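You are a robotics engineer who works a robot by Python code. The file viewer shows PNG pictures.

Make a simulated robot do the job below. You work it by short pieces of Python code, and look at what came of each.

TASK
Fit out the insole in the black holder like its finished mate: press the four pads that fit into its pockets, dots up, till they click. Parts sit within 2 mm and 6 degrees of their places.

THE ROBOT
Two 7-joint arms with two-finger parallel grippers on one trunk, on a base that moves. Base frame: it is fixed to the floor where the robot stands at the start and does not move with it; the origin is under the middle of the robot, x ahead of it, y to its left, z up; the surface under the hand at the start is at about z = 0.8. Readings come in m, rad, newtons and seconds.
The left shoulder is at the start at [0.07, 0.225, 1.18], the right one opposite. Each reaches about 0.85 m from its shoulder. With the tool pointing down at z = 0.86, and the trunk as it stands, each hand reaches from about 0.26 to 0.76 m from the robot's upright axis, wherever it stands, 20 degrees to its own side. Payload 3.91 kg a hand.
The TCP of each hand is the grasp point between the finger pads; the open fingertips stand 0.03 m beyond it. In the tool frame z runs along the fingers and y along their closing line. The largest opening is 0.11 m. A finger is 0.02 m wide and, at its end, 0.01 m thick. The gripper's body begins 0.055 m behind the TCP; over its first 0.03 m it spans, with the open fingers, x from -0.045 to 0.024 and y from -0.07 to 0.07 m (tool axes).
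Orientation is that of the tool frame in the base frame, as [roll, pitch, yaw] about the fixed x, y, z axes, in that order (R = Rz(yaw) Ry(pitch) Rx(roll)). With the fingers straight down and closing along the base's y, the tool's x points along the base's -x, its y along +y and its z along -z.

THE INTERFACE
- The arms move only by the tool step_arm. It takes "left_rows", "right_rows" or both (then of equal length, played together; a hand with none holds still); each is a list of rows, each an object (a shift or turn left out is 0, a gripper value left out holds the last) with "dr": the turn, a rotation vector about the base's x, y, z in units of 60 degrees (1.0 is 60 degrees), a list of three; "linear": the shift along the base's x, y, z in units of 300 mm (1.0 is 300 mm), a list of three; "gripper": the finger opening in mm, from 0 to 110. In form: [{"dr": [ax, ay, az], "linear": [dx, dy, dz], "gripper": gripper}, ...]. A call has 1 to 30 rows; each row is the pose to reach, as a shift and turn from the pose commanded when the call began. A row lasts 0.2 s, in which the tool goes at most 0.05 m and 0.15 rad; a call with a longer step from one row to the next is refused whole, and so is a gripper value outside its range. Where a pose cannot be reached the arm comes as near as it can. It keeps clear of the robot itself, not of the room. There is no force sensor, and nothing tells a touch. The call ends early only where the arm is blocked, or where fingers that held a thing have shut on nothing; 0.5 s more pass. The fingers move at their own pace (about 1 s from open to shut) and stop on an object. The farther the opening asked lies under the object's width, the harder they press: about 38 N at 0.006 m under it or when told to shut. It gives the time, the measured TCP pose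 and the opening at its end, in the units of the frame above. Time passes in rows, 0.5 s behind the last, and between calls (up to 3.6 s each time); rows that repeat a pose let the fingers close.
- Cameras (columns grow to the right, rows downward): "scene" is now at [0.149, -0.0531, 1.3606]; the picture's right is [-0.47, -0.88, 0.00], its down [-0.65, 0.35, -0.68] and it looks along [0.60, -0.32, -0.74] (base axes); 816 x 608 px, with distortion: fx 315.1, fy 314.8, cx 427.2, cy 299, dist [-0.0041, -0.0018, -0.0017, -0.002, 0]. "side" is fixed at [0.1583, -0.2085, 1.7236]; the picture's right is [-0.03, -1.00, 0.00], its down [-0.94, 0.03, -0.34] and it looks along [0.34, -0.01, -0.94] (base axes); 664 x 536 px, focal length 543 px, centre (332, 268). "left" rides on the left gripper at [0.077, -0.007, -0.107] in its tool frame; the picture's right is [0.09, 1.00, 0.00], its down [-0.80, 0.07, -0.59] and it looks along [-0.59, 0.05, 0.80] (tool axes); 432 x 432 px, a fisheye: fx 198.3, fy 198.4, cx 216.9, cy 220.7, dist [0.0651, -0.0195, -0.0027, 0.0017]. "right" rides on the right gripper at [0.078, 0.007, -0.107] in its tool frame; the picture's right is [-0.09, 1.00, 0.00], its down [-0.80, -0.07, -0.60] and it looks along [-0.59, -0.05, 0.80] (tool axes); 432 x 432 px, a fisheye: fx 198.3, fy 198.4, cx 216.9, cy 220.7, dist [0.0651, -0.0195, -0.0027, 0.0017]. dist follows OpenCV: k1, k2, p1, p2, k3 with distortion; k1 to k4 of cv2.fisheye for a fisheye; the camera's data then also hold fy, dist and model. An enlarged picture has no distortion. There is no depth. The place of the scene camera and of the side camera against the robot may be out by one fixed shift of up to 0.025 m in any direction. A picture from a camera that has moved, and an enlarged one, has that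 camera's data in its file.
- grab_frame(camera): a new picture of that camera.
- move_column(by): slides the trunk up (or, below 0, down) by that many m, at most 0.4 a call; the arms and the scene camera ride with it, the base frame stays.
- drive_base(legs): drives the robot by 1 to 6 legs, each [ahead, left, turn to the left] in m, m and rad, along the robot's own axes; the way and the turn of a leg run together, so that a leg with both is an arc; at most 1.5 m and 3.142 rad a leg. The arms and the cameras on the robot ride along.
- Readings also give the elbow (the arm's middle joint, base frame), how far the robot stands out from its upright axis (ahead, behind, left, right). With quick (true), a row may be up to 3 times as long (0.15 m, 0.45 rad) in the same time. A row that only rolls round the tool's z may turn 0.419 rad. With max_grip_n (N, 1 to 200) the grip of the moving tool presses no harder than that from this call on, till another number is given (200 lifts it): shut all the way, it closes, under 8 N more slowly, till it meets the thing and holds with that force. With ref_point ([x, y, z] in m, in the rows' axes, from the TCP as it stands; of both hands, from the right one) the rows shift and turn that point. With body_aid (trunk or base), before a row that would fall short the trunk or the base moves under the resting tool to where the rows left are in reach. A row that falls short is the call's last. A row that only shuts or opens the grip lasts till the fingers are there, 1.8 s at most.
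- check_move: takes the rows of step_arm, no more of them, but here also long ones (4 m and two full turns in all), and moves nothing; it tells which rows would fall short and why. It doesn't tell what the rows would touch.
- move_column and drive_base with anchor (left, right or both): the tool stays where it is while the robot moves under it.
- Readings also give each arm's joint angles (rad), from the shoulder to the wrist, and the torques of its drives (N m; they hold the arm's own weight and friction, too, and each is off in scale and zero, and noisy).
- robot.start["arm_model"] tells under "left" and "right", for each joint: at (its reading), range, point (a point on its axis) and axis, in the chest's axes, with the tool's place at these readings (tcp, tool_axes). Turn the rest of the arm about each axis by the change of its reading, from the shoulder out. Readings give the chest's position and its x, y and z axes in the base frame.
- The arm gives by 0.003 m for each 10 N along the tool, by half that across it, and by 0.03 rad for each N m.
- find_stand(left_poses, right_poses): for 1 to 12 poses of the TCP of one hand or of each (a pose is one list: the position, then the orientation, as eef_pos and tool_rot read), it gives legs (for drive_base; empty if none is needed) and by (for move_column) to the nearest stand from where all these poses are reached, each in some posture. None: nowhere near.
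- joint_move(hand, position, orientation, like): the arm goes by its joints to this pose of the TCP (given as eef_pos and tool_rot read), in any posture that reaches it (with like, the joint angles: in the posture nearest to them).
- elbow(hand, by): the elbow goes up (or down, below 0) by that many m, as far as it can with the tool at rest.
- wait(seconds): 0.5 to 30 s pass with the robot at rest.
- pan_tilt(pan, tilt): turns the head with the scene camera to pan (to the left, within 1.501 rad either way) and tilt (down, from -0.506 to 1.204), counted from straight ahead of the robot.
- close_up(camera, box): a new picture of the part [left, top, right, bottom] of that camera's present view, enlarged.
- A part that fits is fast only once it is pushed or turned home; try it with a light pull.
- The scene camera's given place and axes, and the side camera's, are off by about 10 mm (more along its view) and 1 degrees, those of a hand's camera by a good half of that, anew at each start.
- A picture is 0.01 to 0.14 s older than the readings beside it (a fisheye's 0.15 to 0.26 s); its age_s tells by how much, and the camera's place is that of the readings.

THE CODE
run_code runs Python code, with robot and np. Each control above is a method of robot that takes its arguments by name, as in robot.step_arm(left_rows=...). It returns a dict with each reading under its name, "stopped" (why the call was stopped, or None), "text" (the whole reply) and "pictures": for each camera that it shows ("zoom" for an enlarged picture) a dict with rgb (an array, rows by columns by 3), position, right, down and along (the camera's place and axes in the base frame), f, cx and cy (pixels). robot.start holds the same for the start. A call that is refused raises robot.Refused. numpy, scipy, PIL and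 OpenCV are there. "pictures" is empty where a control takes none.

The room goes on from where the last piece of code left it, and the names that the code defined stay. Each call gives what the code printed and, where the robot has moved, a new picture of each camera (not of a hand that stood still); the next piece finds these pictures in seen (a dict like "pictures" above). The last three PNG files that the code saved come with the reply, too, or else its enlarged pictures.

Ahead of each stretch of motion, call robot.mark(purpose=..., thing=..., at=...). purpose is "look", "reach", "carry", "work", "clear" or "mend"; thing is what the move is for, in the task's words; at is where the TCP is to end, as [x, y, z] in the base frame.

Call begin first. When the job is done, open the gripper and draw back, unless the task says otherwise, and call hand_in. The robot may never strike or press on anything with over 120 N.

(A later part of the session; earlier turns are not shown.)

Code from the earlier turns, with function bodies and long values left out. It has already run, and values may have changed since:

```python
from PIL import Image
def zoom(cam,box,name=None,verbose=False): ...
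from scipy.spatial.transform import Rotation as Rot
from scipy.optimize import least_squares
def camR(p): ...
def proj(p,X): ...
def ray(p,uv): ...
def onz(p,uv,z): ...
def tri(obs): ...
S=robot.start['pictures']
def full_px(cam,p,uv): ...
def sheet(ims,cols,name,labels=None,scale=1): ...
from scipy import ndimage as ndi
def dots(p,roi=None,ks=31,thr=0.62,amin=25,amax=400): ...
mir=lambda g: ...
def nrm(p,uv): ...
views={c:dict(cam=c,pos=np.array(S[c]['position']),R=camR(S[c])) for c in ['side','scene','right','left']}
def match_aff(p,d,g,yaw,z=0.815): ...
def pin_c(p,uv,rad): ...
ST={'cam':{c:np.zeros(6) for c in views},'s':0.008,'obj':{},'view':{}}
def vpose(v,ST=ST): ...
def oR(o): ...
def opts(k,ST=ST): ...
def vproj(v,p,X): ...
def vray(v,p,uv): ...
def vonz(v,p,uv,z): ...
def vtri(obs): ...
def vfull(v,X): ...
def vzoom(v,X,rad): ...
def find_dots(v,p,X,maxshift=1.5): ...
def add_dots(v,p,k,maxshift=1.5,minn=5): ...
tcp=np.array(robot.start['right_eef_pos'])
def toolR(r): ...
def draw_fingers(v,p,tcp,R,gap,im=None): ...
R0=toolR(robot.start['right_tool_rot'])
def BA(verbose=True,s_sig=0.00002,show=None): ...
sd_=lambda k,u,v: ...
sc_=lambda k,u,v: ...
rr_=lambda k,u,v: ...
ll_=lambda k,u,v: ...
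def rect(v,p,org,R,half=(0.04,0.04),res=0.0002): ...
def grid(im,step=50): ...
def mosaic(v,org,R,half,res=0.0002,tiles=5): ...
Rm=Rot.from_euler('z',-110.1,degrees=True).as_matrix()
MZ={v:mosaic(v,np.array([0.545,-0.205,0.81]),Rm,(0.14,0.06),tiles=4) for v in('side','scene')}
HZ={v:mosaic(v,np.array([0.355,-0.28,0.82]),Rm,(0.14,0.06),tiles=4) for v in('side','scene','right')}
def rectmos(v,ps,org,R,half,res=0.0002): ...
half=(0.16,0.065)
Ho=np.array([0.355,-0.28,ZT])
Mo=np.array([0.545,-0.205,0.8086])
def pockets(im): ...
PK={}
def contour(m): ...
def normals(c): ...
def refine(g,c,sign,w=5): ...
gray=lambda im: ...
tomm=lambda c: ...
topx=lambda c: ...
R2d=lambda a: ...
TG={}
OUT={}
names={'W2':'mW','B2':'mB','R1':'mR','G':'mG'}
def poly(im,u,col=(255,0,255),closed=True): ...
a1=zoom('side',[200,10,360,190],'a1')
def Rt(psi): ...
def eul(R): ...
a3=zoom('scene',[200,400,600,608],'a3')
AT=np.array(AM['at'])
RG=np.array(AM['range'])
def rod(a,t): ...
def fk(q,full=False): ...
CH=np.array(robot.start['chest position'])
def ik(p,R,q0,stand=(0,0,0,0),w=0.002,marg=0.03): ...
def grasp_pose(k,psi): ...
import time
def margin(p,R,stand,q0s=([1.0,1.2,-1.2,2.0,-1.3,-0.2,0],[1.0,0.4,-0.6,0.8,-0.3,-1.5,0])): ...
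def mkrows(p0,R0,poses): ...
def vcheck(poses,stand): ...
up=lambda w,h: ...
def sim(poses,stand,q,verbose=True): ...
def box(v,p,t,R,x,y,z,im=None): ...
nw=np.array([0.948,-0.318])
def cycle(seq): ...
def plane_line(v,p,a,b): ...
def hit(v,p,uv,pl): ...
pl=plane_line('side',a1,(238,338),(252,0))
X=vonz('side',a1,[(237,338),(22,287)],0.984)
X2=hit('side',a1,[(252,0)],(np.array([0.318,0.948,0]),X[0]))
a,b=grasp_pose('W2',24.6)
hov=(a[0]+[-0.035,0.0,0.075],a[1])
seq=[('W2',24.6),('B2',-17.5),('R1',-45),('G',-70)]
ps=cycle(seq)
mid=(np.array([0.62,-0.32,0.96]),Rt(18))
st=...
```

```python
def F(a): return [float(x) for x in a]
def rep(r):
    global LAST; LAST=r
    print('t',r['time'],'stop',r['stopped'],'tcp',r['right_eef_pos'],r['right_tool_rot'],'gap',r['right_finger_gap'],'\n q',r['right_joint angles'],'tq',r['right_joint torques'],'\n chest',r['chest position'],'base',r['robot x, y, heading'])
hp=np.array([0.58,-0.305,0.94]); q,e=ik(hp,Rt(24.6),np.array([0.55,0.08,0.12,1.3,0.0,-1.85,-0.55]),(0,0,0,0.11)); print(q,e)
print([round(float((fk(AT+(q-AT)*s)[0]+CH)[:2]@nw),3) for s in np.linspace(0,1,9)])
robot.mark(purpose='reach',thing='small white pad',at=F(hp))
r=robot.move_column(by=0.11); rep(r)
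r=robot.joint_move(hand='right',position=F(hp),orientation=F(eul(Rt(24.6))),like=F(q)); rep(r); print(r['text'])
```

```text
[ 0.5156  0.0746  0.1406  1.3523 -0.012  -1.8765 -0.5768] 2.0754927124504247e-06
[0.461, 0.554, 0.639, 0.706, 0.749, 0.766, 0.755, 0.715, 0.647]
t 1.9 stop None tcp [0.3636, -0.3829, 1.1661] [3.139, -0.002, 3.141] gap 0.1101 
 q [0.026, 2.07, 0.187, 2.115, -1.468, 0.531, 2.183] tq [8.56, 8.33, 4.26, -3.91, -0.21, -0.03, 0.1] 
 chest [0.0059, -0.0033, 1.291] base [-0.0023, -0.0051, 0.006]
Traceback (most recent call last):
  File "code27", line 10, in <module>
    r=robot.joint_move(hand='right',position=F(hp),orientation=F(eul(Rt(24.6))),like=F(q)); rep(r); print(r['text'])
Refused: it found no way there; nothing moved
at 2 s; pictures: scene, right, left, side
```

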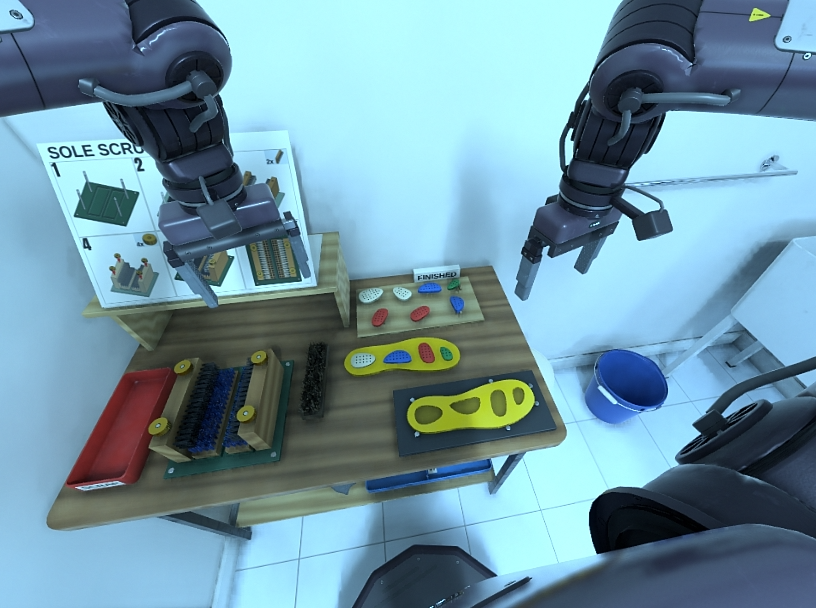

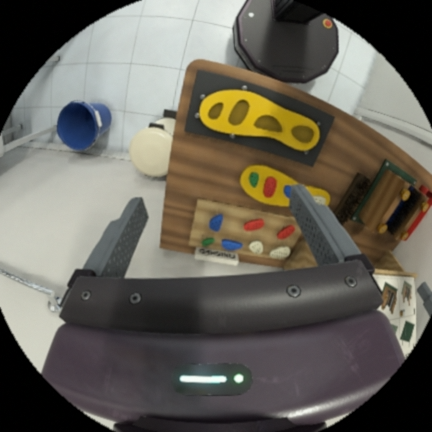

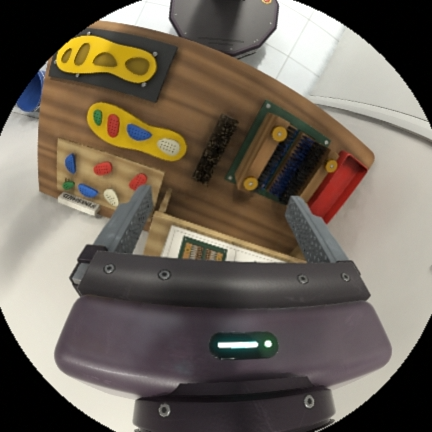

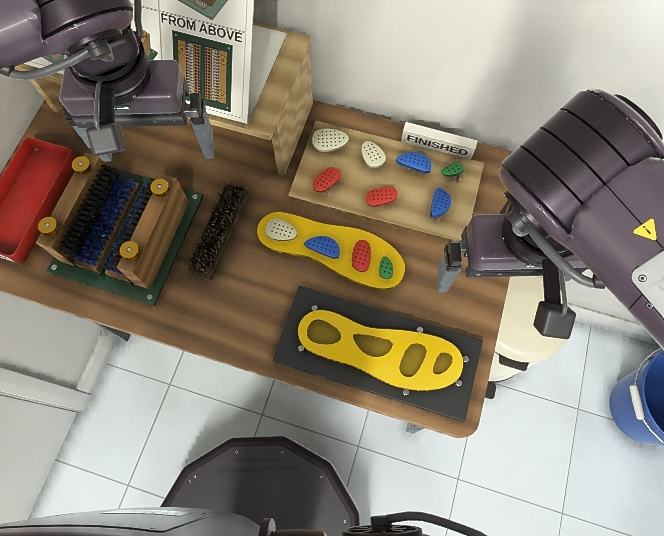

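```python
def bulge(qa,qb):
    P=np.array([fk(qa+(qb-qa)*s)[0] for s in np.linspace(0,1,21)]); d=P[-1]-P[0]; t=np.clip((P-P[0])@d/(d@d),0,1)
    return np.linalg.norm(P-P[0]-t[:,None]*d,axis=1).max().round(3),(min(P[0,2],P[-1,2])-P[:,2].min()).round(3),((P+CH)[:,:2]@nw).max().round(3)
for hp in([0.58,-0.305,0.94],[0.62,-0.30,0.93],[0.64,-0.29,0.92],[0.64,-0.33,0.96],[0.62,-0.38,0.98],[0.55,-0.35,0.9]):
  for q5 in(0,-0.6,-1.2):
    q,e=ik(np.array(hp),Rt(24.6),np.array([0.6,0.1,0.2,1.1,q5,-1.8,-0.55-q5*0.85]),(0,0,0,0.11)); print(hp,q.round(2),round(e,4),bulge(AT,q))
for lean in(15,30):
  for hp in([0.6,-0.31,0.96],[0.63,-0.3,0.95],[0.58,-0.33,1.0]):
   for q5 in(0,-0.6,-1.2):
    q,e=ik(np.array(hp),Rot.from_euler('y',-lean,degrees=True).as_matrix()@Rt(24.6),np.array([0.6,0.1,0.2,1.1,q5,-1.5,-0.55-q5*0.85]),(0,0,0,0.11)); print(lean,hp,q.round(2),round(e,4),bulge(AT,q))
```

```text
[0.58, -0.305, 0.94] [ 0.52  0.07  0.15  1.35 -0.03 -1.88 -0.56] 0.0 (np.float64(0.271), np.float64(0.0), np.float64(0.766))
[0.58, -0.305, 0.94] [ 0.57 -0.    0.36  1.3  -0.63 -1.9  -0.13] 0.0 (np.float64(0.253), np.float64(0.0), np.float64(0.746))
[0.58, -0.305, 0.94] [ 0.67 -0.05  0.54  1.18 -1.09 -1.98  0.21] 0.0 (np.float64(0.253), np.float64(0.0), np.float64(0.727))
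[0.62, -0.3, 0.93] [ 0.65  0.08  0.12  1.12 -0.02 -1.78 -0.55] 0.0 (np.float64(0.295), np.float64(0.0), np.float64(0.791))
[0.62, -0.3, 0.93] [ 0.7   0.07  0.27  1.05 -0.6  -1.78 -0.09] 0.0 (np.float64(0.274), np.float64(0.0), np.float64(0.77))
[0.62, -0.3, 0.93] [ 0.8   0.1   0.36  0.87 -1.12 -1.78  0.36] 0.0 (np.float64(0.266), np.float64(0.0), np.float64(0.746))
[0.64, -0.29, 0.92] [ 0.72  0.07  0.09  0.98 -0.01 -1.71 -0.53] 0.0 (np.float64(0.311), np.float64(0.0), np.float64(0.805))
[0.64, -0.29, 0.92] [ 0.76  0.09  0.2   0.91 -0.56 -1.7  -0.08] 0.0 (np.float64(0.286), np.float64(0.0), np.float64(0.785))
[0.64, -0.29, 0.92] [ 0.86  0.15  0.2   0.73 -0.99 -1.64  0.32] 0.0 (np.float64(0.275), np.float64(0.0), np.float64(0.764))
[0.64, -0.33, 0.96] [ 0.77  0.13  0.14  1.02 -0.04 -1.79 -0.58] 0.0 (np.float64(0.311), np.float64(0.0), np.float64(0.802))
[0.64, -0.33, 0.96] [ 0.81  0.12  0.29  0.94 -0.59 -1.79 -0.14] 0.0 (np.float64(0.291), np.float64(0.0), np.float64(0.784))
[0.64, -0.33, 0.96] [ 0.92  0.17  0.34  0.75 -1.06 -1.77  0.28] 0.0 (np.float64(0.285), np.float64(0.0), np.float64(0.763))
[0.62, -0.38, 0.98] [ 0.74  0.18  0.23  1.1  -0.07 -1.86 -0.65] 0.0 (np.float64(0.307), np.float64(0.0), np.float64(0.789))
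[0.62, -0.38, 0.98] [ 0.79  0.16  0.4   1.02 -0.63 -1.87 -0.21] 0.0 (np.float64(0.29), np.float64(0.0), np.float64(0.771))
[0.62, -0.38, 0.98] [ 0.91  0.18  0.52  0.83 -1.13 -1.91  0.21] 0.0 (np.float64(0.289), np.float64(0.0), np.float64(0.749))
[0.55, -0.35, 0.9] [ 0.41  0.1   0.25  1.38 -0.06 -1.81 -0.64] 0.0 (np.float64(0.272), np.float64(0.0), np.float64(0.758))
[0.55, -0.35, 0.9] [ 0.48  0.04  0.45  1.32 -0.69 -1.83 -0.18] 0.0 (np.float64(0.25), np.float64(0.0), np.float64(0.735))
[0.55, -0.35, 0.9] [ 0.6   0.02  0.62  1.17 -1.23 -1.91  0.24] 0.0 (np.float64(0.247), np.float64(0.0), np.float64(0.71))
15 [0.6, -0.31, 0.96] [ 0.44  0.03  0.2   1.51 -0.04 -1.69 -0.6 ] 0.0 (np.float64(0.241), np.float64(0.0), np.float64(0.759))
15 [0.6, -0.31, 0.96] [ 0.5  -0.    0.37  1.45 -0.68 -1.71 -0.12] 0.0 (np.float64(0.213), np.float64(0.0), np.float64(0.738))
15 [0.6, -0.31, 0.96] [ 0.61 -0.01  0.5   1.32 -1.26 -1.75  0.36] 0.0 (np.float64(0.203), np.float64(0.0), np.float64(0.714))
15 [0.63, -0.3, 0.95] [ 0.52  0.04  0.17  1.36 -0.03 -1.63 -0.57] 0.0 (np.float64(0.254), np.float64(0.0), np.float64(0.78))
15 [0.63, -0.3, 0.95] [ 0.57  0.06  0.28  1.3  -0.65 -1.62 -0.06] 0.0 (np.float64(0.222), np.float64(0.0), np.float64(0.756))
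15 [0.63, -0.3, 0.95] [ 0.67  0.13  0.29  1.14 -1.22 -1.57  0.47] 0.0 (np.float64(0.203), np.float64(0.0), np.float64(0.729))
15 [0.58, -0.33, 1.0] [ 0.45  0.04  0.26  1.62 -0.04 -1.82 -0.65] 0.0 (np.float64(0.237), np.float64(0.0), np.float64(0.746))
15 [0.58, -0.33, 1.0] [ 0.52 -0.06  0.47  1.58 -0.66 -1.85 -0.23] 0.0 (np.float64(0.218), np.float64(0.0), np.float64(0.73))
15 [0.58, -0.33, 1.0] [ 0.64 -0.13  0.66  1.49 -1.15 -1.93  0.1 ] 0.0 (np.float64(0.219), np.float64(0.0), np.float64(0.714))
30 [0.6, -0.31, 0.96] [ 0.3  -0.06  0.29  1.67 -0.09 -1.45 -0.63] 0.0 (np.float64(0.205), np.float64(0.0), np.float64(0.74))
30 [0.6, -0.31, 0.96] [ 0.33  0.04  0.34  1.63 -0.71 -1.42 -0.05] 0.0 (np.float64(0.157), np.float64(0.0), np.float64(0.715))
30 [0.6, -0.31, 0.96] [ 0.38  0.21  0.25  1.55 -1.15 -1.31  0.48] 0.0 (np.float64(0.123), np.float64(0.0), np.float64(0.689))
30 [0.63, -0.3, 0.95] [ 0.37 -0.03  0.24  1.54 -0.07 -1.39 -0.6 ] 0.0 (np.float64(0.213), np.float64(0.0), np.float64(0.76))
30 [0.63, -0.3, 0.95] [ 0.39  0.1   0.23  1.5  -0.63 -1.35 -0.02] 0.0 (np.float64(0.164), np.float64(0.0), np.float64(0.735))
30 [0.63, -0.3, 0.95] [ 0.44  0.27  0.11  1.43 -0.99 -1.23  0.44] 0.0 (np.float64(0.134), np.float64(0.0), np.float64(0.713))
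30 [0.58, -0.33, 1.0] [ 0.32 -0.08  0.36  1.79 -0.09 -1.57 -0.7 ] 0.0 (np.float64(0.208), np.float64(0.0), np.float64(0.728))
30 [0.58, -0.33, 1.0] [ 0.38 -0.09  0.51  1.74 -0.77 -1.58 -0.18] 0.0 (np.float64(0.172), np.float64(0.0), np.float64(0.708))
30 [0.58, -0.33, 1.0] [ 0.5  -0.05  0.61  1.62 -1.4  -1.6   0.36] 0.0 (np.float64(0.151), np.float64(0.0), np.float64(0.685))
at 2 s; pictures: none, as the robot has not moved
```

```python
hp=np.array([0.58,-0.31,0.96])
for lean in(30,35,40,45):
    Rh=Rot.from_euler('y',-lean,degrees=True).as_matrix()@Rt(24.6)
    q,e=ik(hp,Rh,np.array([0.2,-0.05,0.3,1.8,-0.08,-1.4,-0.6]),(0,0,0,0.11)); bb=bulge(AT,q); print(lean,q.round(2),bb,(fk(q,True)[2][3]).round(3))
    if bb[0]<0.187: break
qs=sim(ps,(0.08,0,0,0.11),q,False); print(np.round(qs,2)[[1,4,8,11,15,18,22,25]])
robot.mark(purpose='reach',thing='small white pad',at=F(hp))
r=robot.joint_move(hand='right',position=F(hp),orientation=F(eul(Rh)),like=F(q)); rep(r)
def vcheck(poses,off):
    return robot.check_move(right_rows=mkrows(np.array(LAST['right_eef_pos']),toolR(LAST['right_tool_rot']),[(p-np.array(off),R) for p,R in poses]))
for off in((0.08,0,0),(0.07,0,0),(0.09,0,0)): print(off,vcheck(ps,off)['text'])
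```

```text
30 [ 0.24 -0.08  0.3   1.75 -0.11 -1.46 -0.63] (np.float64(0.197), np.float64(0.0), np.float64(0.726)) [ 0.157 -0.206 -0.285]
35 [ 0.2  -0.12  0.34  1.79 -0.14 -1.37 -0.65] (np.float64(0.188), np.float64(0.0), np.float64(0.719)) [ 0.145 -0.194 -0.288]
40 [ 0.17 -0.17  0.38  1.82 -0.19 -1.27 -0.66] (np.float64(0.179), np.float64(0.0), np.float64(0.712)) [ 0.134 -0.181 -0.289]
[[ 0.81  0.08  0.07  0.64 -0.03 -1.45 -0.51]
 [-0.27  0.4  -0.55  2.11  1.07 -1.78  1.49]
 [ 0.6   0.22  0.23  0.92  0.25 -1.77 -0.26]
 [-0.48  0.25 -0.18  2.19  0.98 -1.74  1.14]
 [ 0.55 -0.05 -0.1   1.05  0.35 -1.61  0.54]
 [-0.54 -0.17  0.33  2.22  0.33 -1.67 -0.19]
 [ 0.82  0.24 -0.14  0.56  0.37 -1.43  0.77]
 [-0.43 -0.22  0.53  2.17  0.32 -1.7  -0.42]]
t 7.5 stop None tcp [0.5794, -0.3105, 0.9612] [-2.807, 0.625, -2.605] gap 0.1101 
 q [0.159, -0.166, 0.382, 1.843, -0.218, -1.272, -0.63] tq [11.64, 0.85, -1.59, 12.86, -0.31, 0.59, 0.08] 
 chest [0.0048, -0.0014, 1.2891] base [-0.0023, -0.0051, 0.006]
(0.08, 0, 0) right hand would fall short: row 8, 9, 10, 11, 18, 19, 20, 21, 25, 26, 27 (row 8: the arm would meet the robot's body; short by 0.062 m and 0.332 rad; another posture of the arm reaches the last pose; with body_aid the robot looks for a place from which the rows are in reach)
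(0.07, 0, 0) right hand would fall short: row 8, 11, 12, 13, 14, 18, 19, 20, 21, 25, 26, 27 (row 8: the arm would meet the robot's body; short by 0.053 m and 0.262 rad; another posture of the arm reaches the last pose; with body_aid the robot looks for a place from which the rows are in reach)
(0.09, 0, 0) right hand would fall short: row 8, 9, 10, 11, 18, 19, 20, 21, 25, 26, 27 (row 8: the arm would meet the robot's body; short by 0.069 m and 0.367 rad; another posture of the arm reaches the last pose; with body_aid the robot looks for a place from which the rows are in reach)
at 8 s; pictures: scene, right, side
```

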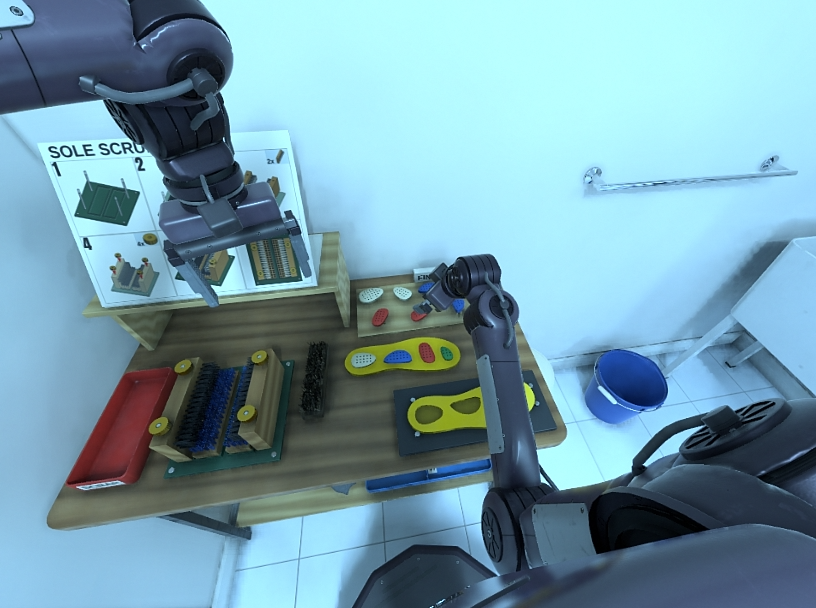

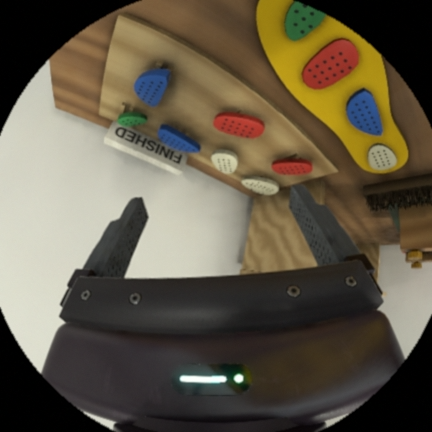

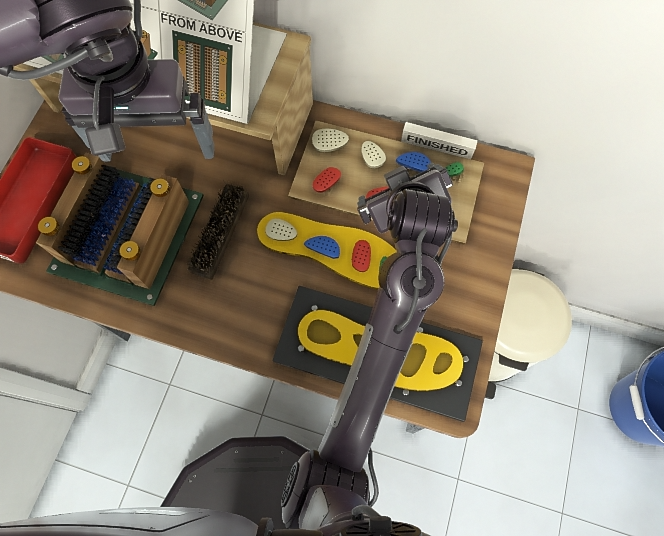

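```python
def vcheck(poses,st):
    Rc=Rot.from_euler('z',st[2],degrees=True).as_matrix(); off=np.array([st[0],st[1],st[3]])
    return robot.check_move(right_rows=mkrows(np.array(LAST['right_eef_pos']),toolR(LAST['right_tool_rot']),[(Rc.T@(p-off),Rc.T@R) for p,R in poses]))
t0=time.time()
for st in[(0.07,-0.04,0,0),(0.065,-0.07,0,0),(0.06,-0.1,0,0),(0.06,-0.13,0,0),(0.09,-0.03,-8,0),(0.09,-0.06,-8,0),(0.1,0,-10,0),(0.08,-0.08,-5,0)]:
    print(st,round(st[0]*.948-st[1]*.318,3),vcheck(ps,st)['text'][:190])
print(time.time()-t0)
```

```text
(0.07, -0.04, 0, 0) 0.079 right hand would fall short: row 8, 11, 12, 13, 14, 18, 19, 20, 21, 25, 26, 27 (row 8: the arm would meet the robot's body; short by 0.034 m and 0.175 rad; another posture of the arm reaches
(0.065, -0.07, 0, 0) 0.084 right hand would fall short: row 8, 18, 25, 26, 27 (row 8: the arm would meet the robot's body; short by 0.028 m and 0.14 rad; another posture of the arm reaches the last pose; with body_aid
(0.06, -0.1, 0, 0) 0.089 right hand would fall short: row 8, 25, 26, 27 (row 8: the arm would meet the robot's body; short by 0.01 m and 0.052 rad; another posture of the arm reaches the last pose; with body_aid the
(0.06, -0.13, 0, 0) 0.098 right hand would fall short: row 25 (row 25: the arm would meet the robot's body; short by 0.033 m and 0.07 rad; another posture of the arm reaches the last pose; with body_aid the robot loo
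(0.09, -0.03, -8, 0) 0.095 right hand would fall short: row 8, 11, 18, 20, 21, 22, 25, 26, 27 (row 8: the arm would meet the robot's body; short by 0.034 m and 0.175 rad; another posture of the arm reaches the last po
(0.09, -0.06, -8, 0) 0.104 right hand would fall short: row 8, 25, 26, 27 (row 8: the arm would meet the robot's body; short by 0.028 m and 0.14 rad; another posture of the arm reaches the last pose; with body_aid the
(0.1, 0, -10, 0) 0.095 right hand would fall short: row 8, 11, 18, 19, 20, 21, 25, 26, 27 (row 8: the arm would meet the robot's body; short by 0.044 m and 0.227 rad; another posture of the arm reaches the last po
(0.08, -0.08, -5, 0) 0.101 right hand would fall short: row 8, 11, 25, 26, 27 (row 8: the arm would meet the robot's body; short by 0.037 m and 0.192 rad; another posture of the arm reaches the last pose; with body_ai
6.517503261566162
at 8 s; pictures: scene, side
```

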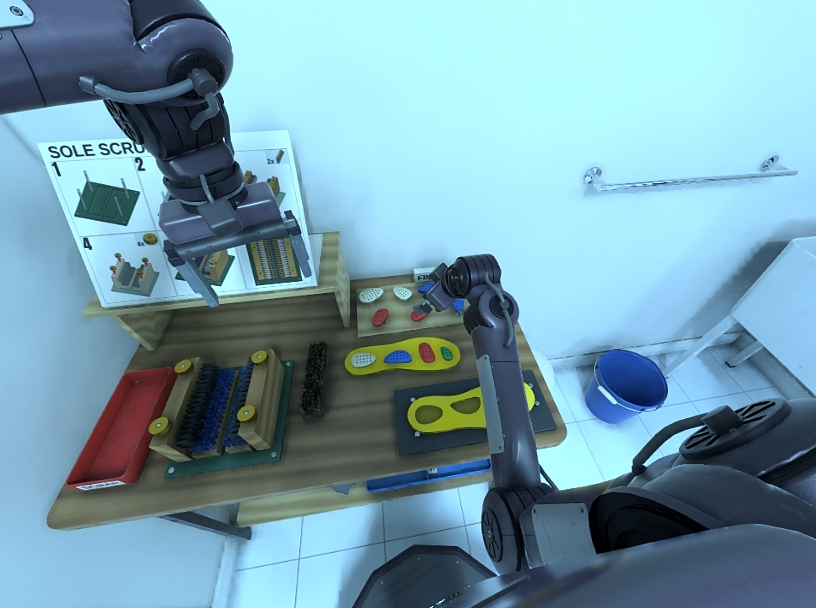

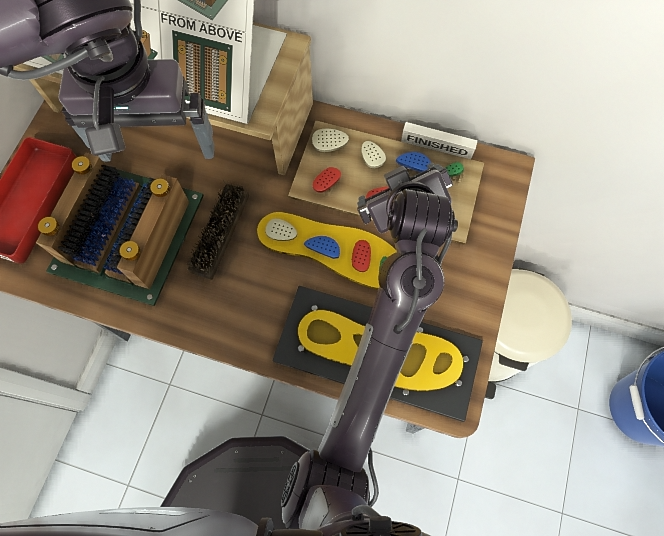

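```python
for st in[(0.055,-0.15,0,0),(0.05,-0.17,0,0),(0.045,-0.19,0,0),(0.06,-0.13,0,0.02),(0.055,-0.15,0,0.02),(0.045,-0.14,0,0),(0.04,-0.17,5,0),(0.04,-0.19,5,0),(0.07,-0.13,-5,0),(0.055,-0.15,0,-0.02)]:
    print(st,round(st[0]*.948-st[1]*.318,3),vcheck(ps,st)['text'][:190])
    s2=(st[0],st[1],np.radians(st[2]),0.11+st[3])
    print('   ',np.round([margin(*grasp_pose(k,psi)[0],s2,q0s=([0.7,0.0,0,0.8,0,-1.5,0],))[0] for k,psi in seq],2))
```

```text
(0.055, -0.15, 0, 0) 0.1 right hand would fall short: row 2, 8, 18 (row 2: the arm is stretched; short by 0.018 m and 0.0 rad; another posture of the arm reaches the last pose; with body_aid the robot looks for a pl
    [-9.    0.22  0.26  0.49]
(0.05, -0.17, 0, 0) 0.101 right hand would fall short: row 2, 8, 15 (row 2: the arm is stretched; short by 0.039 m and 0.0 rad; another posture of the arm reaches the last pose; with body_aid the robot looks for a pl
    [-9.    0.23  0.21  0.41]
(0.045, -0.19, 0, 0) 0.103 right hand would fall short: row 1, 2, 3, 8, 15, 16, 17, 18 (row 1: the arm is stretched; short by 0.008 m and 0.017 rad; another posture of the arm reaches the last pose; with body_aid the 
    [-9.    0.24  0.13  0.28]
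(0.06, -0.13, 0, 0.02) 0.098 right hand would fall short: row 2, 11 (row 2: the arm is stretched; short by 0.018 m and 0.0 rad; another posture of the arm reaches the last pose; with body_aid the robot looks for a place
    [-9.    0.27  0.31  0.43]
(0.055, -0.15, 0, 0.02) 0.1 right hand would fall short: row 2, 25 (row 2: the arm is stretched; short by 0.037 m and 0.0 rad; another posture of the arm reaches the last pose; with body_aid the robot looks for a place
    [-9.    0.28  0.25  0.34]
(0.045, -0.14, 0, 0) 0.087 right hand would fall short: row 2, 18 (row 2: the arm is stretched; short by 0.04 m and 0.0 rad; another posture of the arm reaches the last pose; with body_aid the robot looks for a place 
    [-9.    0.25  0.26  0.32]
(0.04, -0.17, 5, 0) 0.092 right hand would fall short: row 2, 8, 18 (row 2: the arm is stretched; short by 0.01 m and 0.0 rad; another posture of the arm reaches the last pose; with body_aid the robot looks for a pla
    [-9.    0.21  0.32  0.5 ]
(0.04, -0.19, 5, 0) 0.098 right hand would fall short: row 2, 8, 18 (row 2: the arm is stretched; short by 0.02 m and 0.0 rad; another posture of the arm reaches the last pose; with body_aid the robot looks for a pla
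    [-9.    0.21  0.27  0.48]
(0.07, -0.13, -5, 0) 0.108 right hand would fall short: row 2, 8, 15, 16, 17 (row 2: the arm is stretched; short by 0.025 m and 0.0 rad; another posture of the arm reaches the last pose; with body_aid the robot looks 
    [-9.    0.23  0.21  0.43]
(0.055, -0.15, 0, -0.02) 0.1 right hand would fall short: row 8, 15 (row 8: the arm would meet the robot's body; short by 0.054 m and 0.279 rad; the last pose is in reach with the trunk moved by 0.05 m; with body_aid th
    [0.27 0.17 0.27 0.45]
at 8 s; pictures: scene, side
```

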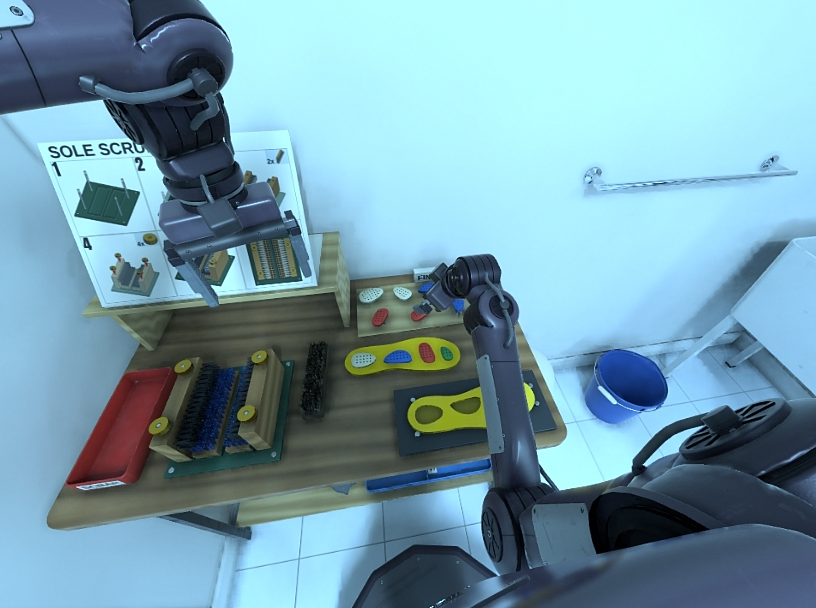

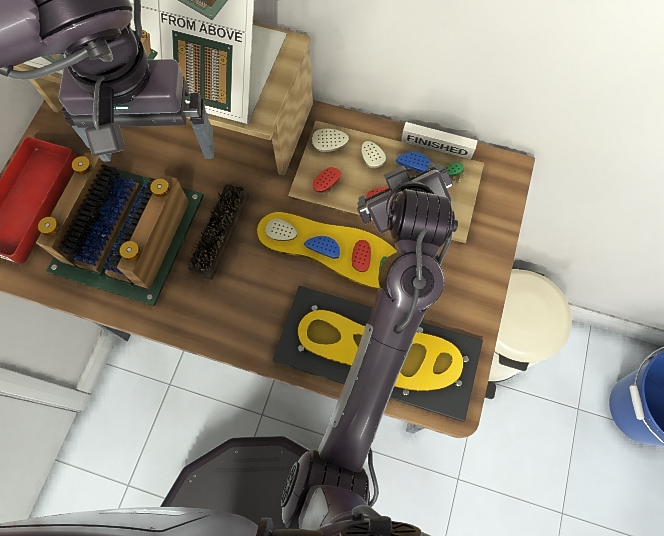

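```python
def cycle(seq,lean=8):
    ps=[];last=None
    for k,psi in seq:
        a,b=grasp_pose(k,psi); psi2=psi+np.degrees(TG[k][5]-ST['obj'][k][5])
        if k=='W2': a=(a[0]-[0.006,0.003,0],a[1])
        if last is not None: ps.append(((last[0]+up(a,0.03)[0])/2,Rot.from_euler('y',-lean,degrees=True).as_matrix()@Rt((last[1]+psi)/2)))
        ps+=[up(a,0.03),a,up(a,0.03),up(b,0.025),b,up(b,0.03)]; last=(up(b,0.03)[0],psi2)
    return ps
for st in[(0.065,-0.1,0,0),(0.04,-0.13,8,0),(0.04,-0.15,8,0),(0.045,-0.14,8,0.02),(0.03,-0.17,12,0),(0.03,-0.17,12,0.02),(0.05,-0.125,4,0)]:
  for lean in(0,10):
    print(st,lean,round(st[0]*.948-st[1]*.318,3),vcheck(cycle(seq,lean),st)['text'][:150])
  s2=(st[0],st[1],np.radians(st[2]),0.11+st[3])
  print('   ',np.round([margin(*grasp_pose(k,psi)[0],s2,q0s=([0.7,0.0,0,0.8,0,-1.5,0],))[0] for k,psi in seq],2))
```

```text
(0.065, -0.1, 0, 0) 0 0.093 right hand would fall short: row 8, 11, 25, 26, 27 (row 8: the arm would meet the robot's body; short by 0.007 m and 0.035 rad; another posture of the
(0.065, -0.1, 0, 0) 10 0.093 right hand would fall short: row 8, 11, 25, 26, 27 (row 8: the arm would meet the robot's body; short by 0.011 m and 0.07 rad; another posture of the 
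    [0.39 0.21 0.39 0.51]
(0.04, -0.13, 8, 0) 0 0.079 right hand would fall short: row 11, 27 (row 11: the arm would meet the robot's body; short by 0.2 m and 1.065 rad; another posture of the arm reaches
(0.04, -0.13, 8, 0) 10 0.079 right hand would fall short: row 11, 27 (row 11: the arm would meet the robot's body; short by 0.191 m and 1.03 rad; another posture of the arm reache
    [0.47 0.2  0.46 0.52]
(0.04, -0.15, 8, 0) 0 0.086 right hand would fall short: row 25 (row 25: the arm would meet the robot's body; short by 0.033 m and 0.07 rad; another posture of the arm reaches th
(0.04, -0.15, 8, 0) 10 0.086 right hand would fall short: row 25 (row 25: the arm would meet the robot's body; short by 0.035 m and 0.07 rad; another posture of the arm reaches th
    [0.44 0.19 0.43 0.51]
(0.045, -0.14, 8, 0.02) 0 0.087 right hand would fall short: row 25 (row 25: the arm would meet the robot's body; short by 0.032 m and 0.07 rad; another posture of the arm reaches th
(0.045, -0.14, 8, 0.02) 10 0.087 right hand would fall short: row 25 (row 25: the arm would meet the robot's body; short by 0.044 m and 0.087 rad; another posture of the arm reaches t
    [0.41 0.24 0.45 0.54]
(0.03, -0.17, 12, 0) 0 0.083 right hand would fall short: row 25 (row 25: the arm would meet the robot's body; short by 0.03 m and 0.07 rad; another posture of the arm reaches the
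(0.03, -0.17, 12, 0) 10 0.083 right hand would fall short: row 25 (row 25: the arm would meet the robot's body; short by 0.038 m and 0.07 rad; another posture of the arm reaches th
    [0.47 0.18 0.47 0.51]
(0.03, -0.17, 12, 0.02) 0 0.083 right hand would fall short: row 25 (row 25: the arm would meet the robot's body; short by 0.035 m and 0.07 rad; another posture of the arm reaches th
(0.03, -0.17, 12, 0.02) 10 0.083 right hand would fall short: row 25 (row 25: the arm would meet the robot's body; short by 0.049 m and 0.105 rad; another posture of the arm reaches t
    [0.35 0.24 0.45 0.53]
(0.05, -0.125, 4, 0) 0 0.087 right hand would fall short: row 25 (row 25: the arm would meet the robot's body; short by 0.03 m and 0.07 rad; another posture of the arm reaches the
(0.05, -0.125, 4, 0) 10 0.087 right hand would fall short: row 25 (row 25: the arm would meet the robot's body; short by 0.024 m and 0.052 rad; another posture of the arm reaches t
    [0.4  0.2  0.41 0.51]
at 8 s; pictures: scene, side
```

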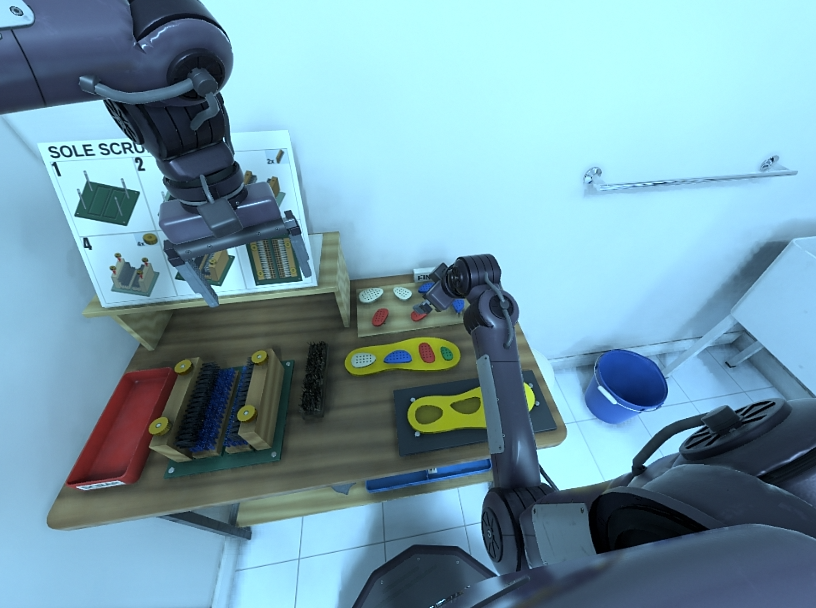

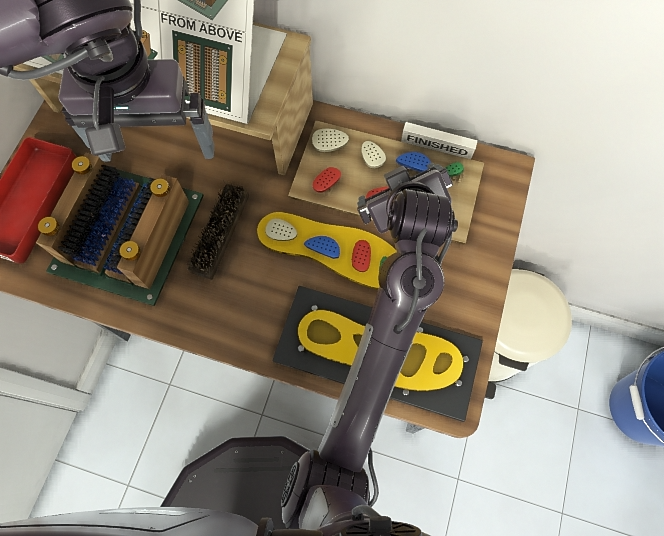

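```python
pp=cycle(seq,0); a,b=grasp_pose('G',-70)
pp=pp[:24]+[(a[0]*0.75+b[0]*0.25+[0,0,0.045],Rt(-62))]+pp[24:]
for st in[(0.04,-0.15,8,0),(0.04,-0.16,8,0),(0.035,-0.165,9,0),(0.045,-0.155,7,0),(0.035,-0.155,7,0)]: print(st,vcheck(pp,st)['text'][:150])
def newview(name,cam='right',sig=None):
    r=robot.grab_frame(camera=cam); p=r['pictures'][cam]
    views[name]=dict(cam=cam,pos=np.array(p['position']),R=camR(p),tcp=np.array(LAST['right_eef_pos']),Rt=toolR(LAST['right_tool_rot']),pic=p)
    if sig is not None: views[name]['sig']=sig
    ST['view'][name]=np.zeros(6); return r
r=newview('v1'); print(r['text'])
for k in('W2','R2','R1','B2','B1','G','W1'):
    p=vzoom('v1',ST['obj'][k][:3],0.035); add_dots('v1',p,k)
BA(show=['W2'])
Image.fromarray(p['rgb']).save('x.png')
```

```text
(0.04, -0.15, 8, 0) right hand would fall short: row 26 (row 26: the arm would meet the robot's body; short by 0.08 m and 0.175 rad; another posture of the arm reaches th
(0.04, -0.16, 8, 0) every row is in reach
(0.035, -0.165, 9, 0) every row is in reach
(0.045, -0.155, 7, 0) every row is in reach
(0.035, -0.155, 7, 0) right hand would fall short: row 26 (row 26: the arm would meet the robot's body; short by 0.081 m and 0.175 rad; another posture of the arm reaches t
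taken
v1 W2 15 of 15 shift mm [0.2 1.3]
v1 R2 15 of 15 shift mm [0.4 1.1]
v1 R1 15 of 15 shift mm [0.5 1.4]
v1 B2 15 of 17 shift mm [0.2 1. ]
v1 B1 17 of 17 shift mm [0.2 1.3]
v1 G 7 of 7 shift mm [0.  1.2]
v1 W1 27 of 27 shift mm [0.3 1.6]
cost 46.55562398957373 1421 s 0.007990173996931168 7.733996527565935e-06
side [-14.2  -8.4  11. ] [ 0.26 -0.11 -0.04] sd [0.9 1.2 0.5]
scene [-3.1  1.5  1.3] [ 0.33  0.31 -0.22] sd [0.6 0.7 0.4]
right [-0.9 -6.2 10.7] [-0.43  0.38  0.08] sd [0.2 0.3 0.3]
left [-7.  -3.  -1.3] [0.59 0.62 0.49] sd [0.4 0.4 0.5]
v1 [ 0.41 -0.37 -0.45] [ 0.    0.13 -0.  ]
W2 [ 0.7341 -0.2857  0.8254] [-0.  -0.1 24.7] sd [0.6 0.4 0.6]
[]
at 8 s; pictures: scene, side, x.png
```

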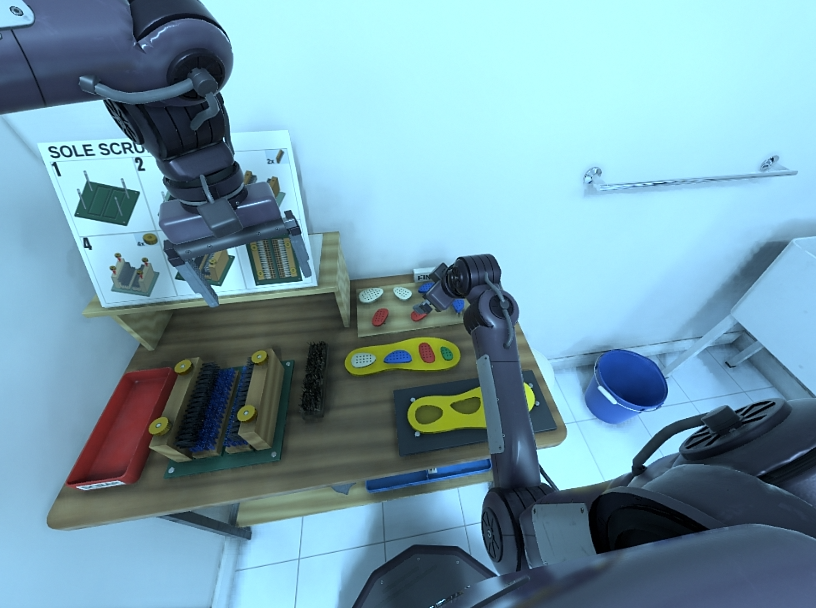

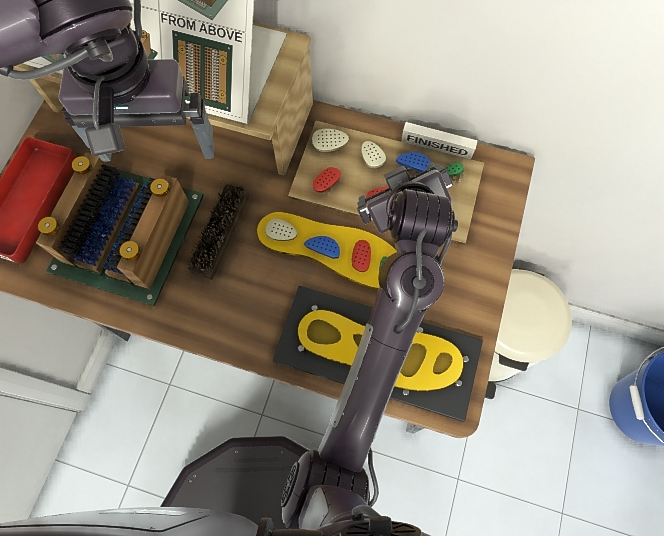

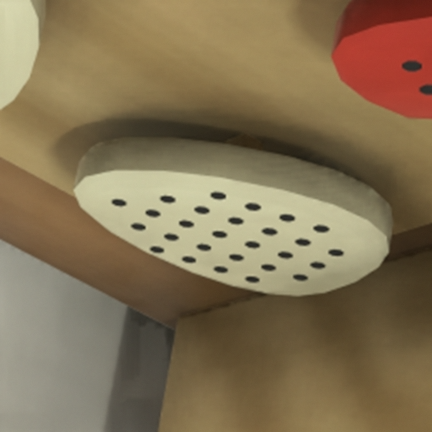

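```python
robot.mark(purpose='reach',thing='small white pad',at=[0.659,-0.391,0.96])
r=robot.drive_base(legs=[[0.030,-0.167,0.14]]); rep(r); print(r['text'])
print(vcheck(pp,(0,0,0,0))['text'])
```

```text
t 10.4 stop None tcp [0.6596, -0.3895, 0.9604] [-2.806, 0.626, -2.465] gap 0.1101 
 q [0.154, -0.147, 0.379, 1.843, -0.269, -1.271, -0.569] tq [11.8, 1.05, -1.67, 12.95, -0.17, 0.5, 0.11] 
 chest [0.0464, -0.1618, 1.2901] base [0.0421, -0.1623, 0.141]
time: 10.4
left_eef_pos: [0.5666, -0.086, 1.1901]
left_tool_rot: [3.14, -0.002, -3.001]
left_finger_gap: 0.1101
left_joint angles: [2.166, 0.045, -1.957, 1.23, -1.463, 0.672, 2.674]
left_joint torques: [15.85, 5.33, 7.75, -5.09, -0.05, -0.04, -0.13]
left_elbow: [0.3321, 0.1024, 1.4507]
right_eef_pos: [0.6596, -0.3895, 0.9604]
right_tool_rot: [-2.806, 0.626, -2.465]
right_finger_gap: 0.1101
right_joint angles: [0.154, -0.147, 0.379, 1.843, -0.269, -1.271, -0.569]
right_joint torques: [11.8, 1.05, -1.67, 12.95, -0.17, 0.5, 0.11]
right_elbow: [0.198, -0.3295, 0.9988]
trunk travel left (down, up): [-0.784, 0.156]
robot x, y, heading: [0.0421, -0.1623, 0.141]
stands out: [0.626, 0.265, 0.293, 0.379]
chest position: [0.0464, -0.1618, 1.2901]
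chest axes: [[0.9902, 0.1397, -0.0043], [-0.1397, 0.9902, 0.0013], [0.0045, -0.0007, 1.0]]
head pan, tilt: [-0.494, 0.824]
right hand would fall short: row 26 (row 26: the arm would meet the robot's body; short by 0.116 m and 0.262 rad; another posture of the arm reaches the last pose; with body_aid the robot looks for a place from which the rows are in reach)
at 10 s; pictures: scene, right, left, side
```

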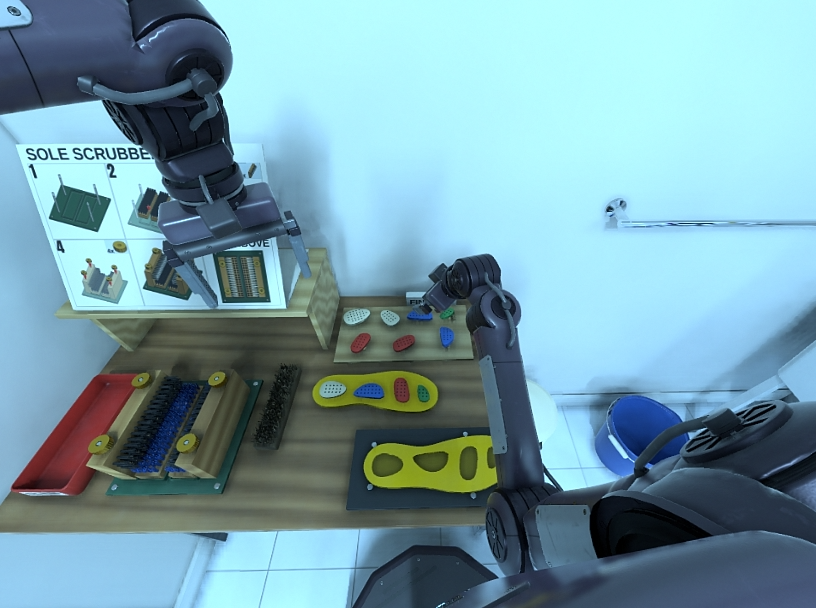

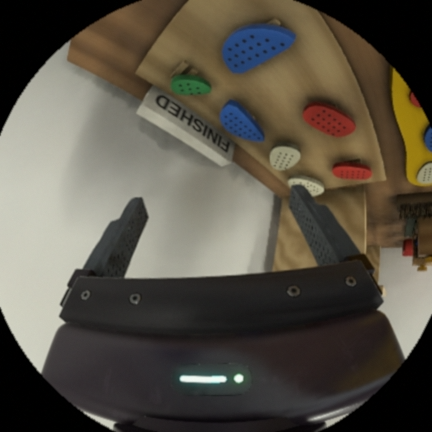

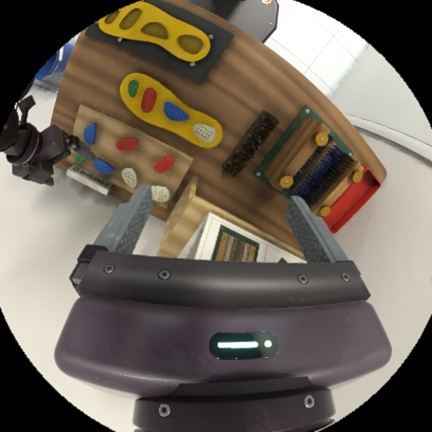

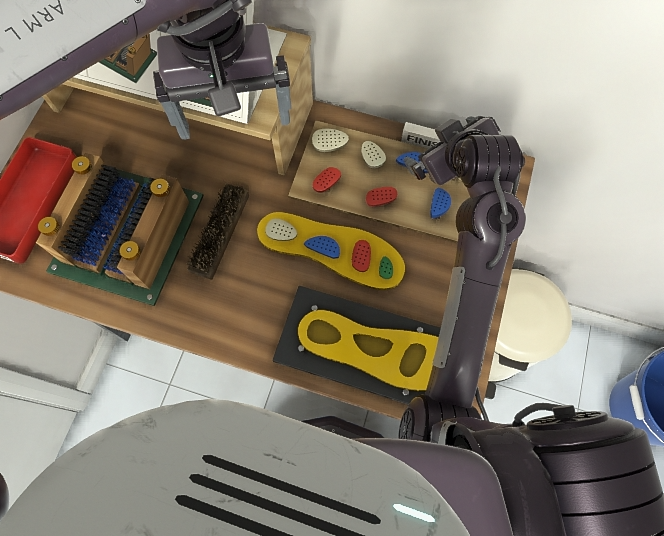

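```python
newview('v2',sig=[.003]*3+[.005]*3)
for k in('W2','R2','R1','B2','B1','G'):
    p=vzoom('v2',ST['obj'][k][:3],0.035); add_dots('v2',p,k)
BA(show=['W2','B2','R1','G','pin0','mW'],s_sig=0.000003)
# refresh targets in this world
ZT=ST['obj']['pin0'][2]+0.0027; Ho[2]=ZT; Mo[2]=ZT-0.012
HI={v:rectmos(v,HZ[v],Ho,Rm,half) for v in HZ}; MI={v:rectmos(v,MZ[v],Mo,Rm,half) for v in MZ}
for v in HI:
    PK[v]=pockets(HI[v]); print(v,[tomm(np.array([ndi.center_of_mass(a)[::-1]]))[0].round(2) for a in PK[v][1]])
TT=[]
for v in('side','scene'):
    c,n=refine(gray(HI[v]),contour(PK[v][0]),-1,4); h=tomm(c)[::3]
    x=np.array([-0.5,-3.8,-0.017])
    for it in range(4):
        m=(h@R2d(x[2]).T+x[:2])*[1,-1]; e,n=refine(gray(MI[v]),topx(m),-1,5 if it==0 else 3); e=tomm(e)*[1,-1]
        sol=least_squares(lambda x:(((h@R2d(x[2]).T+x[:2])-e)*n).sum(1),x,loss='cauchy',f_scale=0.1); x=sol.x
    print(v,x[:2],np.degrees(x[2]),np.median(abs(sol.fun))); TT.append(x)
x=np.mean(TT,0); PKW={}
for i,(k,m) in enumerate(names.items()):
    q=(ST['obj'][m][:3]-Mo)@Rm*1000; h=(q[:2]*[1,-1]-x[:2])@R2d(x[2])
    yaw=np.radians(-110.1)-x[2]-(ST['obj'][m][5]-np.radians(-110.1))
    TG[k]=np.r_[Ho+Rm@np.r_[h,q[2]]/1000,0,0,yaw]; print(k,h,TG[k][:3],np.degrees(yaw))
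    c,n=refine(gray(HI['side']),contour(PK['side'][1][i]),1,3); OUT[k]=(tomm(c)-h)@R2d(x[2]).T
    PKW[k]=Ho+np.c_[tomm(c),np.zeros(len(c))]/1000@Rm.T
Image.fromarray(p['rgb']).save('x.png')
```

```text
v2 W2 15 of 15 shift mm [-0.4  0.9]
v2 R2 15 of 15 shift mm [-0.8  1. ]
v2 R1 15 of 15 shift mm [-0.7  0.6]
v2 B2 17 of 17 shift mm [-0.4  1.8]
v2 B1 17 of 17 shift mm [-0.3  1.2]
v2 G 7 of 7 shift mm [-0.1  1.7]
cost 51.50288685311719 1599 s 0.007998828321511714 2.8188378584351584e-06
side [-14.6  -7.7  10.7] [ 0.31 -0.09 -0.05] sd [0.8 1.1 0.4]
scene [-3.   1.7  1.1] [ 0.36  0.29 -0.21] sd [0.6 0.7 0.3]
right [-0.9 -6.3 10.8] [-0.45  0.36  0.08] sd [0.2 0.3 0.3]
left [-6.9 -3.  -1.3] [0.57 0.63 0.48] sd [0.3 0.4 0.5]
v1 [ 0.61 -0.43 -0.59] [-0.01  0.14  0.  ]
v2 [-0.75 -0.71 -0.46] [ 0.09  0.08 -0.08]
B2 [ 0.6238 -0.4067  0.8267] [  3.8  11.3 -21.5] sd [0.4 0.3 0.4]
G [ 0.6959 -0.4353  0.824 ] [ -17.7    5.6 -152.4] sd [0.4 0.4 0.5]
R1 [ 0.6804 -0.1964  0.8249] [  -0.    -0.1 -125.1] sd [0.4 0.3 0.4]
W2 [ 0.7347 -0.2858  0.8251] [-0.  -0.1 24.7] sd [0.4 0.4 0.5]
mW [ 0.5826 -0.1137  0.8141] [  -0.    -0.  -110.1] sd [0.4 0.3 0.4]
pin0 [ 0.4326 -0.1705  0.818 ] [0. 0. 0.] sd [0.4 0.2 0.3]
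[]
side [array([-101.09,   -1.9 ]), array([-15.58,   4.8 ]), array([54.21,  1.97]), array([102.45,  11.89])]
scene [array([-101.13,   -2.04]), array([-15.59,   4.67]), array([54.19,  1.85]), array([102.47,  11.76])]
right [array([-101.18,   -1.88]), array([-15.62,   4.76]), array([54.2 ,  1.98]), array([102.42,  11.9 ])]
side [-0.5838 -4.1894] -1.0438307152761022 0.03978691892859068
scene [-0.6221 -4.017 ] -1.0372353349267613 0.04006756953206546
W2 [-98.083   -1.6204] [ 0.3872 -0.1873  0.8261] -109.05728056045966
B2 [-18.2195   2.7338] [ 0.3638 -0.2638  0.828 ] -109.0693736859758
R1 [53.7435  0.9507] [ 0.3374 -0.3308  0.8258] -109.08107015285442
G [102.5591  11.9084] [ 0.3309 -0.3804  0.8259] -109.05148936397224
at 10 s; pictures: x.png
```

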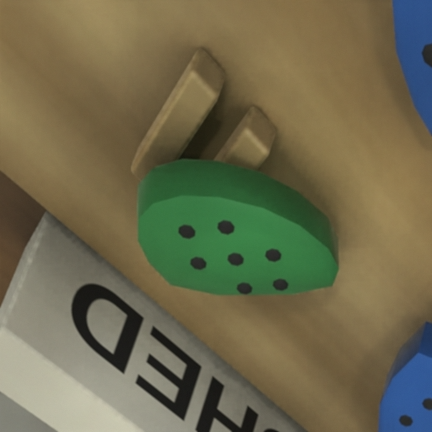

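```python
Rc_,tc_=vpose('right'); HER=R0.T@Rc_; HET=R0.T@(tc_-tcp); print(HET)
def cur(): return np.array(LAST['right_eef_pos']),toolR(LAST['right_tool_rot'])
def path(p0,Ra,wps,v=0.22,w=0.6,blend=0.012,nmin=2,g0=None):
    # wps: (pos,R,grip); blended polyline with smooth timing
    P=[p0]+[a[0] for a in wps]; RV=[np.zeros(3)]+[Rot.from_matrix(a[1]@Ra.T).as_rotvec() for a in wps]
    G=[GRIP if g0 is None else g0]
    for a in wps: G.append(a[2] if len(a)>2 and a[2] is not None else G[-1])
    Y=np.c_[np.array(P),np.array(RV),G]
    dt=np.maximum(np.maximum(np.linalg.norm(np.diff(Y[:,:3],axis=0),axis=1)/v,np.linalg.norm(np.diff(Y[:,3:6],axis=0),axis=1)/w),1e-4)
    T=np.r_[0,np.cumsum(dt)]; tt=np.linspace(0,T[-1],600); YY=np.array([np.interp(tt,T,Y[:,i]) for i in range(7)]).T
    sg=min(blend/v/(tt[1]-tt[0]),60)
    pad=np.r_[2*YY[0]-YY[300:0:-1],YY,2*YY[-1]-YY[-2:-302:-1]]; YY=ndi.gaussian_filter1d(pad,sg,axis=0)[300:900]
    ta=min(0.5,T[-1]); n=max(nmin,int(np.ceil((T[-1]+ta)/0.2))); Tt=n*0.2; ta=min(0.5,Tt/2)
    ts=np.linspace(0,Tt,1001); vel=np.clip(np.minimum(ts,Tt-ts)/ta,0,1); s=np.cumsum(vel); s=s/s[-1]*T[-1]
    out=[]
    for i in range(1,n+1):
        u=np.interp(i*0.2,ts,s); y=np.array([np.interp(u,tt,YY[:,j]) for j in range(7)]) if i<n else Y[-1]
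        out.append((y[:3],Rot.from_rotvec(y[3:6]).as_matrix()@Ra,round(float(np.clip(y[6],0,110)),1) if np.ptp(G)>0 else None))
    return out
GRIP=110.
def go(wps,frm=None,check=True,dry=False,kw={},**k):
    global GRIP
    p0,Ra=cur() if frm is None else frm
    ps=path(p0,Ra,wps,**k); rows=mkrows(p0,Ra,ps)
    if check:
        t=robot.check_move(right_rows=rows)['text']
        if 'every row' not in t or dry: print(len(rows),t)
        if dry: return
        assert 'every row' in t
    r=robot.step_arm(right_rows=rows,**kw); rep(r)
    if ps[-1][2] is not None: GRIP=ps[-1][2]
    return r
# grasp in pad frame: x,y (mm), tool yaw relative to pad (deg), fingertip depth under dots (mm), opening
GS={'W2':(-9,0,0,6.7,56),'B2':(6,0.5,4,8.3,50),'R1':(1.0,3,80,6.7,48),'G':(1.0,3,82,6.7,38)}
def gpose(o,k,h=0,depth=None):
    x,y,a,d,_=GS[k]; d=d if depth is None else depth; R=oR(o) if len(o)==6 else o[1]; t=o[:3] if len(o)==6 else o[0]
    return t+R@np.array([x,y,30-d+h])/1000,R@Rt(a)
k='W2'; g=gpose(ST['obj'][k],k); hv=gpose(ST['obj'][k],k,16)
robot.mark(purpose='reach',thing='small white pad',at=F(g[0]))
r=go([(hv[0]+[-0.004,-0.004,0.025],hv[1],56),(hv[0],hv[1],56)]); print(hv[0],eul(hv[1]))
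```

```text
[ 0.0763  0.0059 -0.0956]
t 13.7 stop None tcp [0.7258, -0.2872, 0.8636] [3.138, 0.0, -2.708] gap 0.0546 
 q [0.78, -0.007, -0.003, 0.756, 0.003, -1.532, -0.29] tq [21.46, 0.7, -0.04, 12.81, -0.17, 0.1, 0.06] 
 chest [0.0481, -0.1622, 1.2898] base [0.0421, -0.1622, 0.141]
[ 0.7265 -0.2895  0.8644] [-3.1402  0.0012 -2.7109]
at 14 s; pictures: scene, right, side
```

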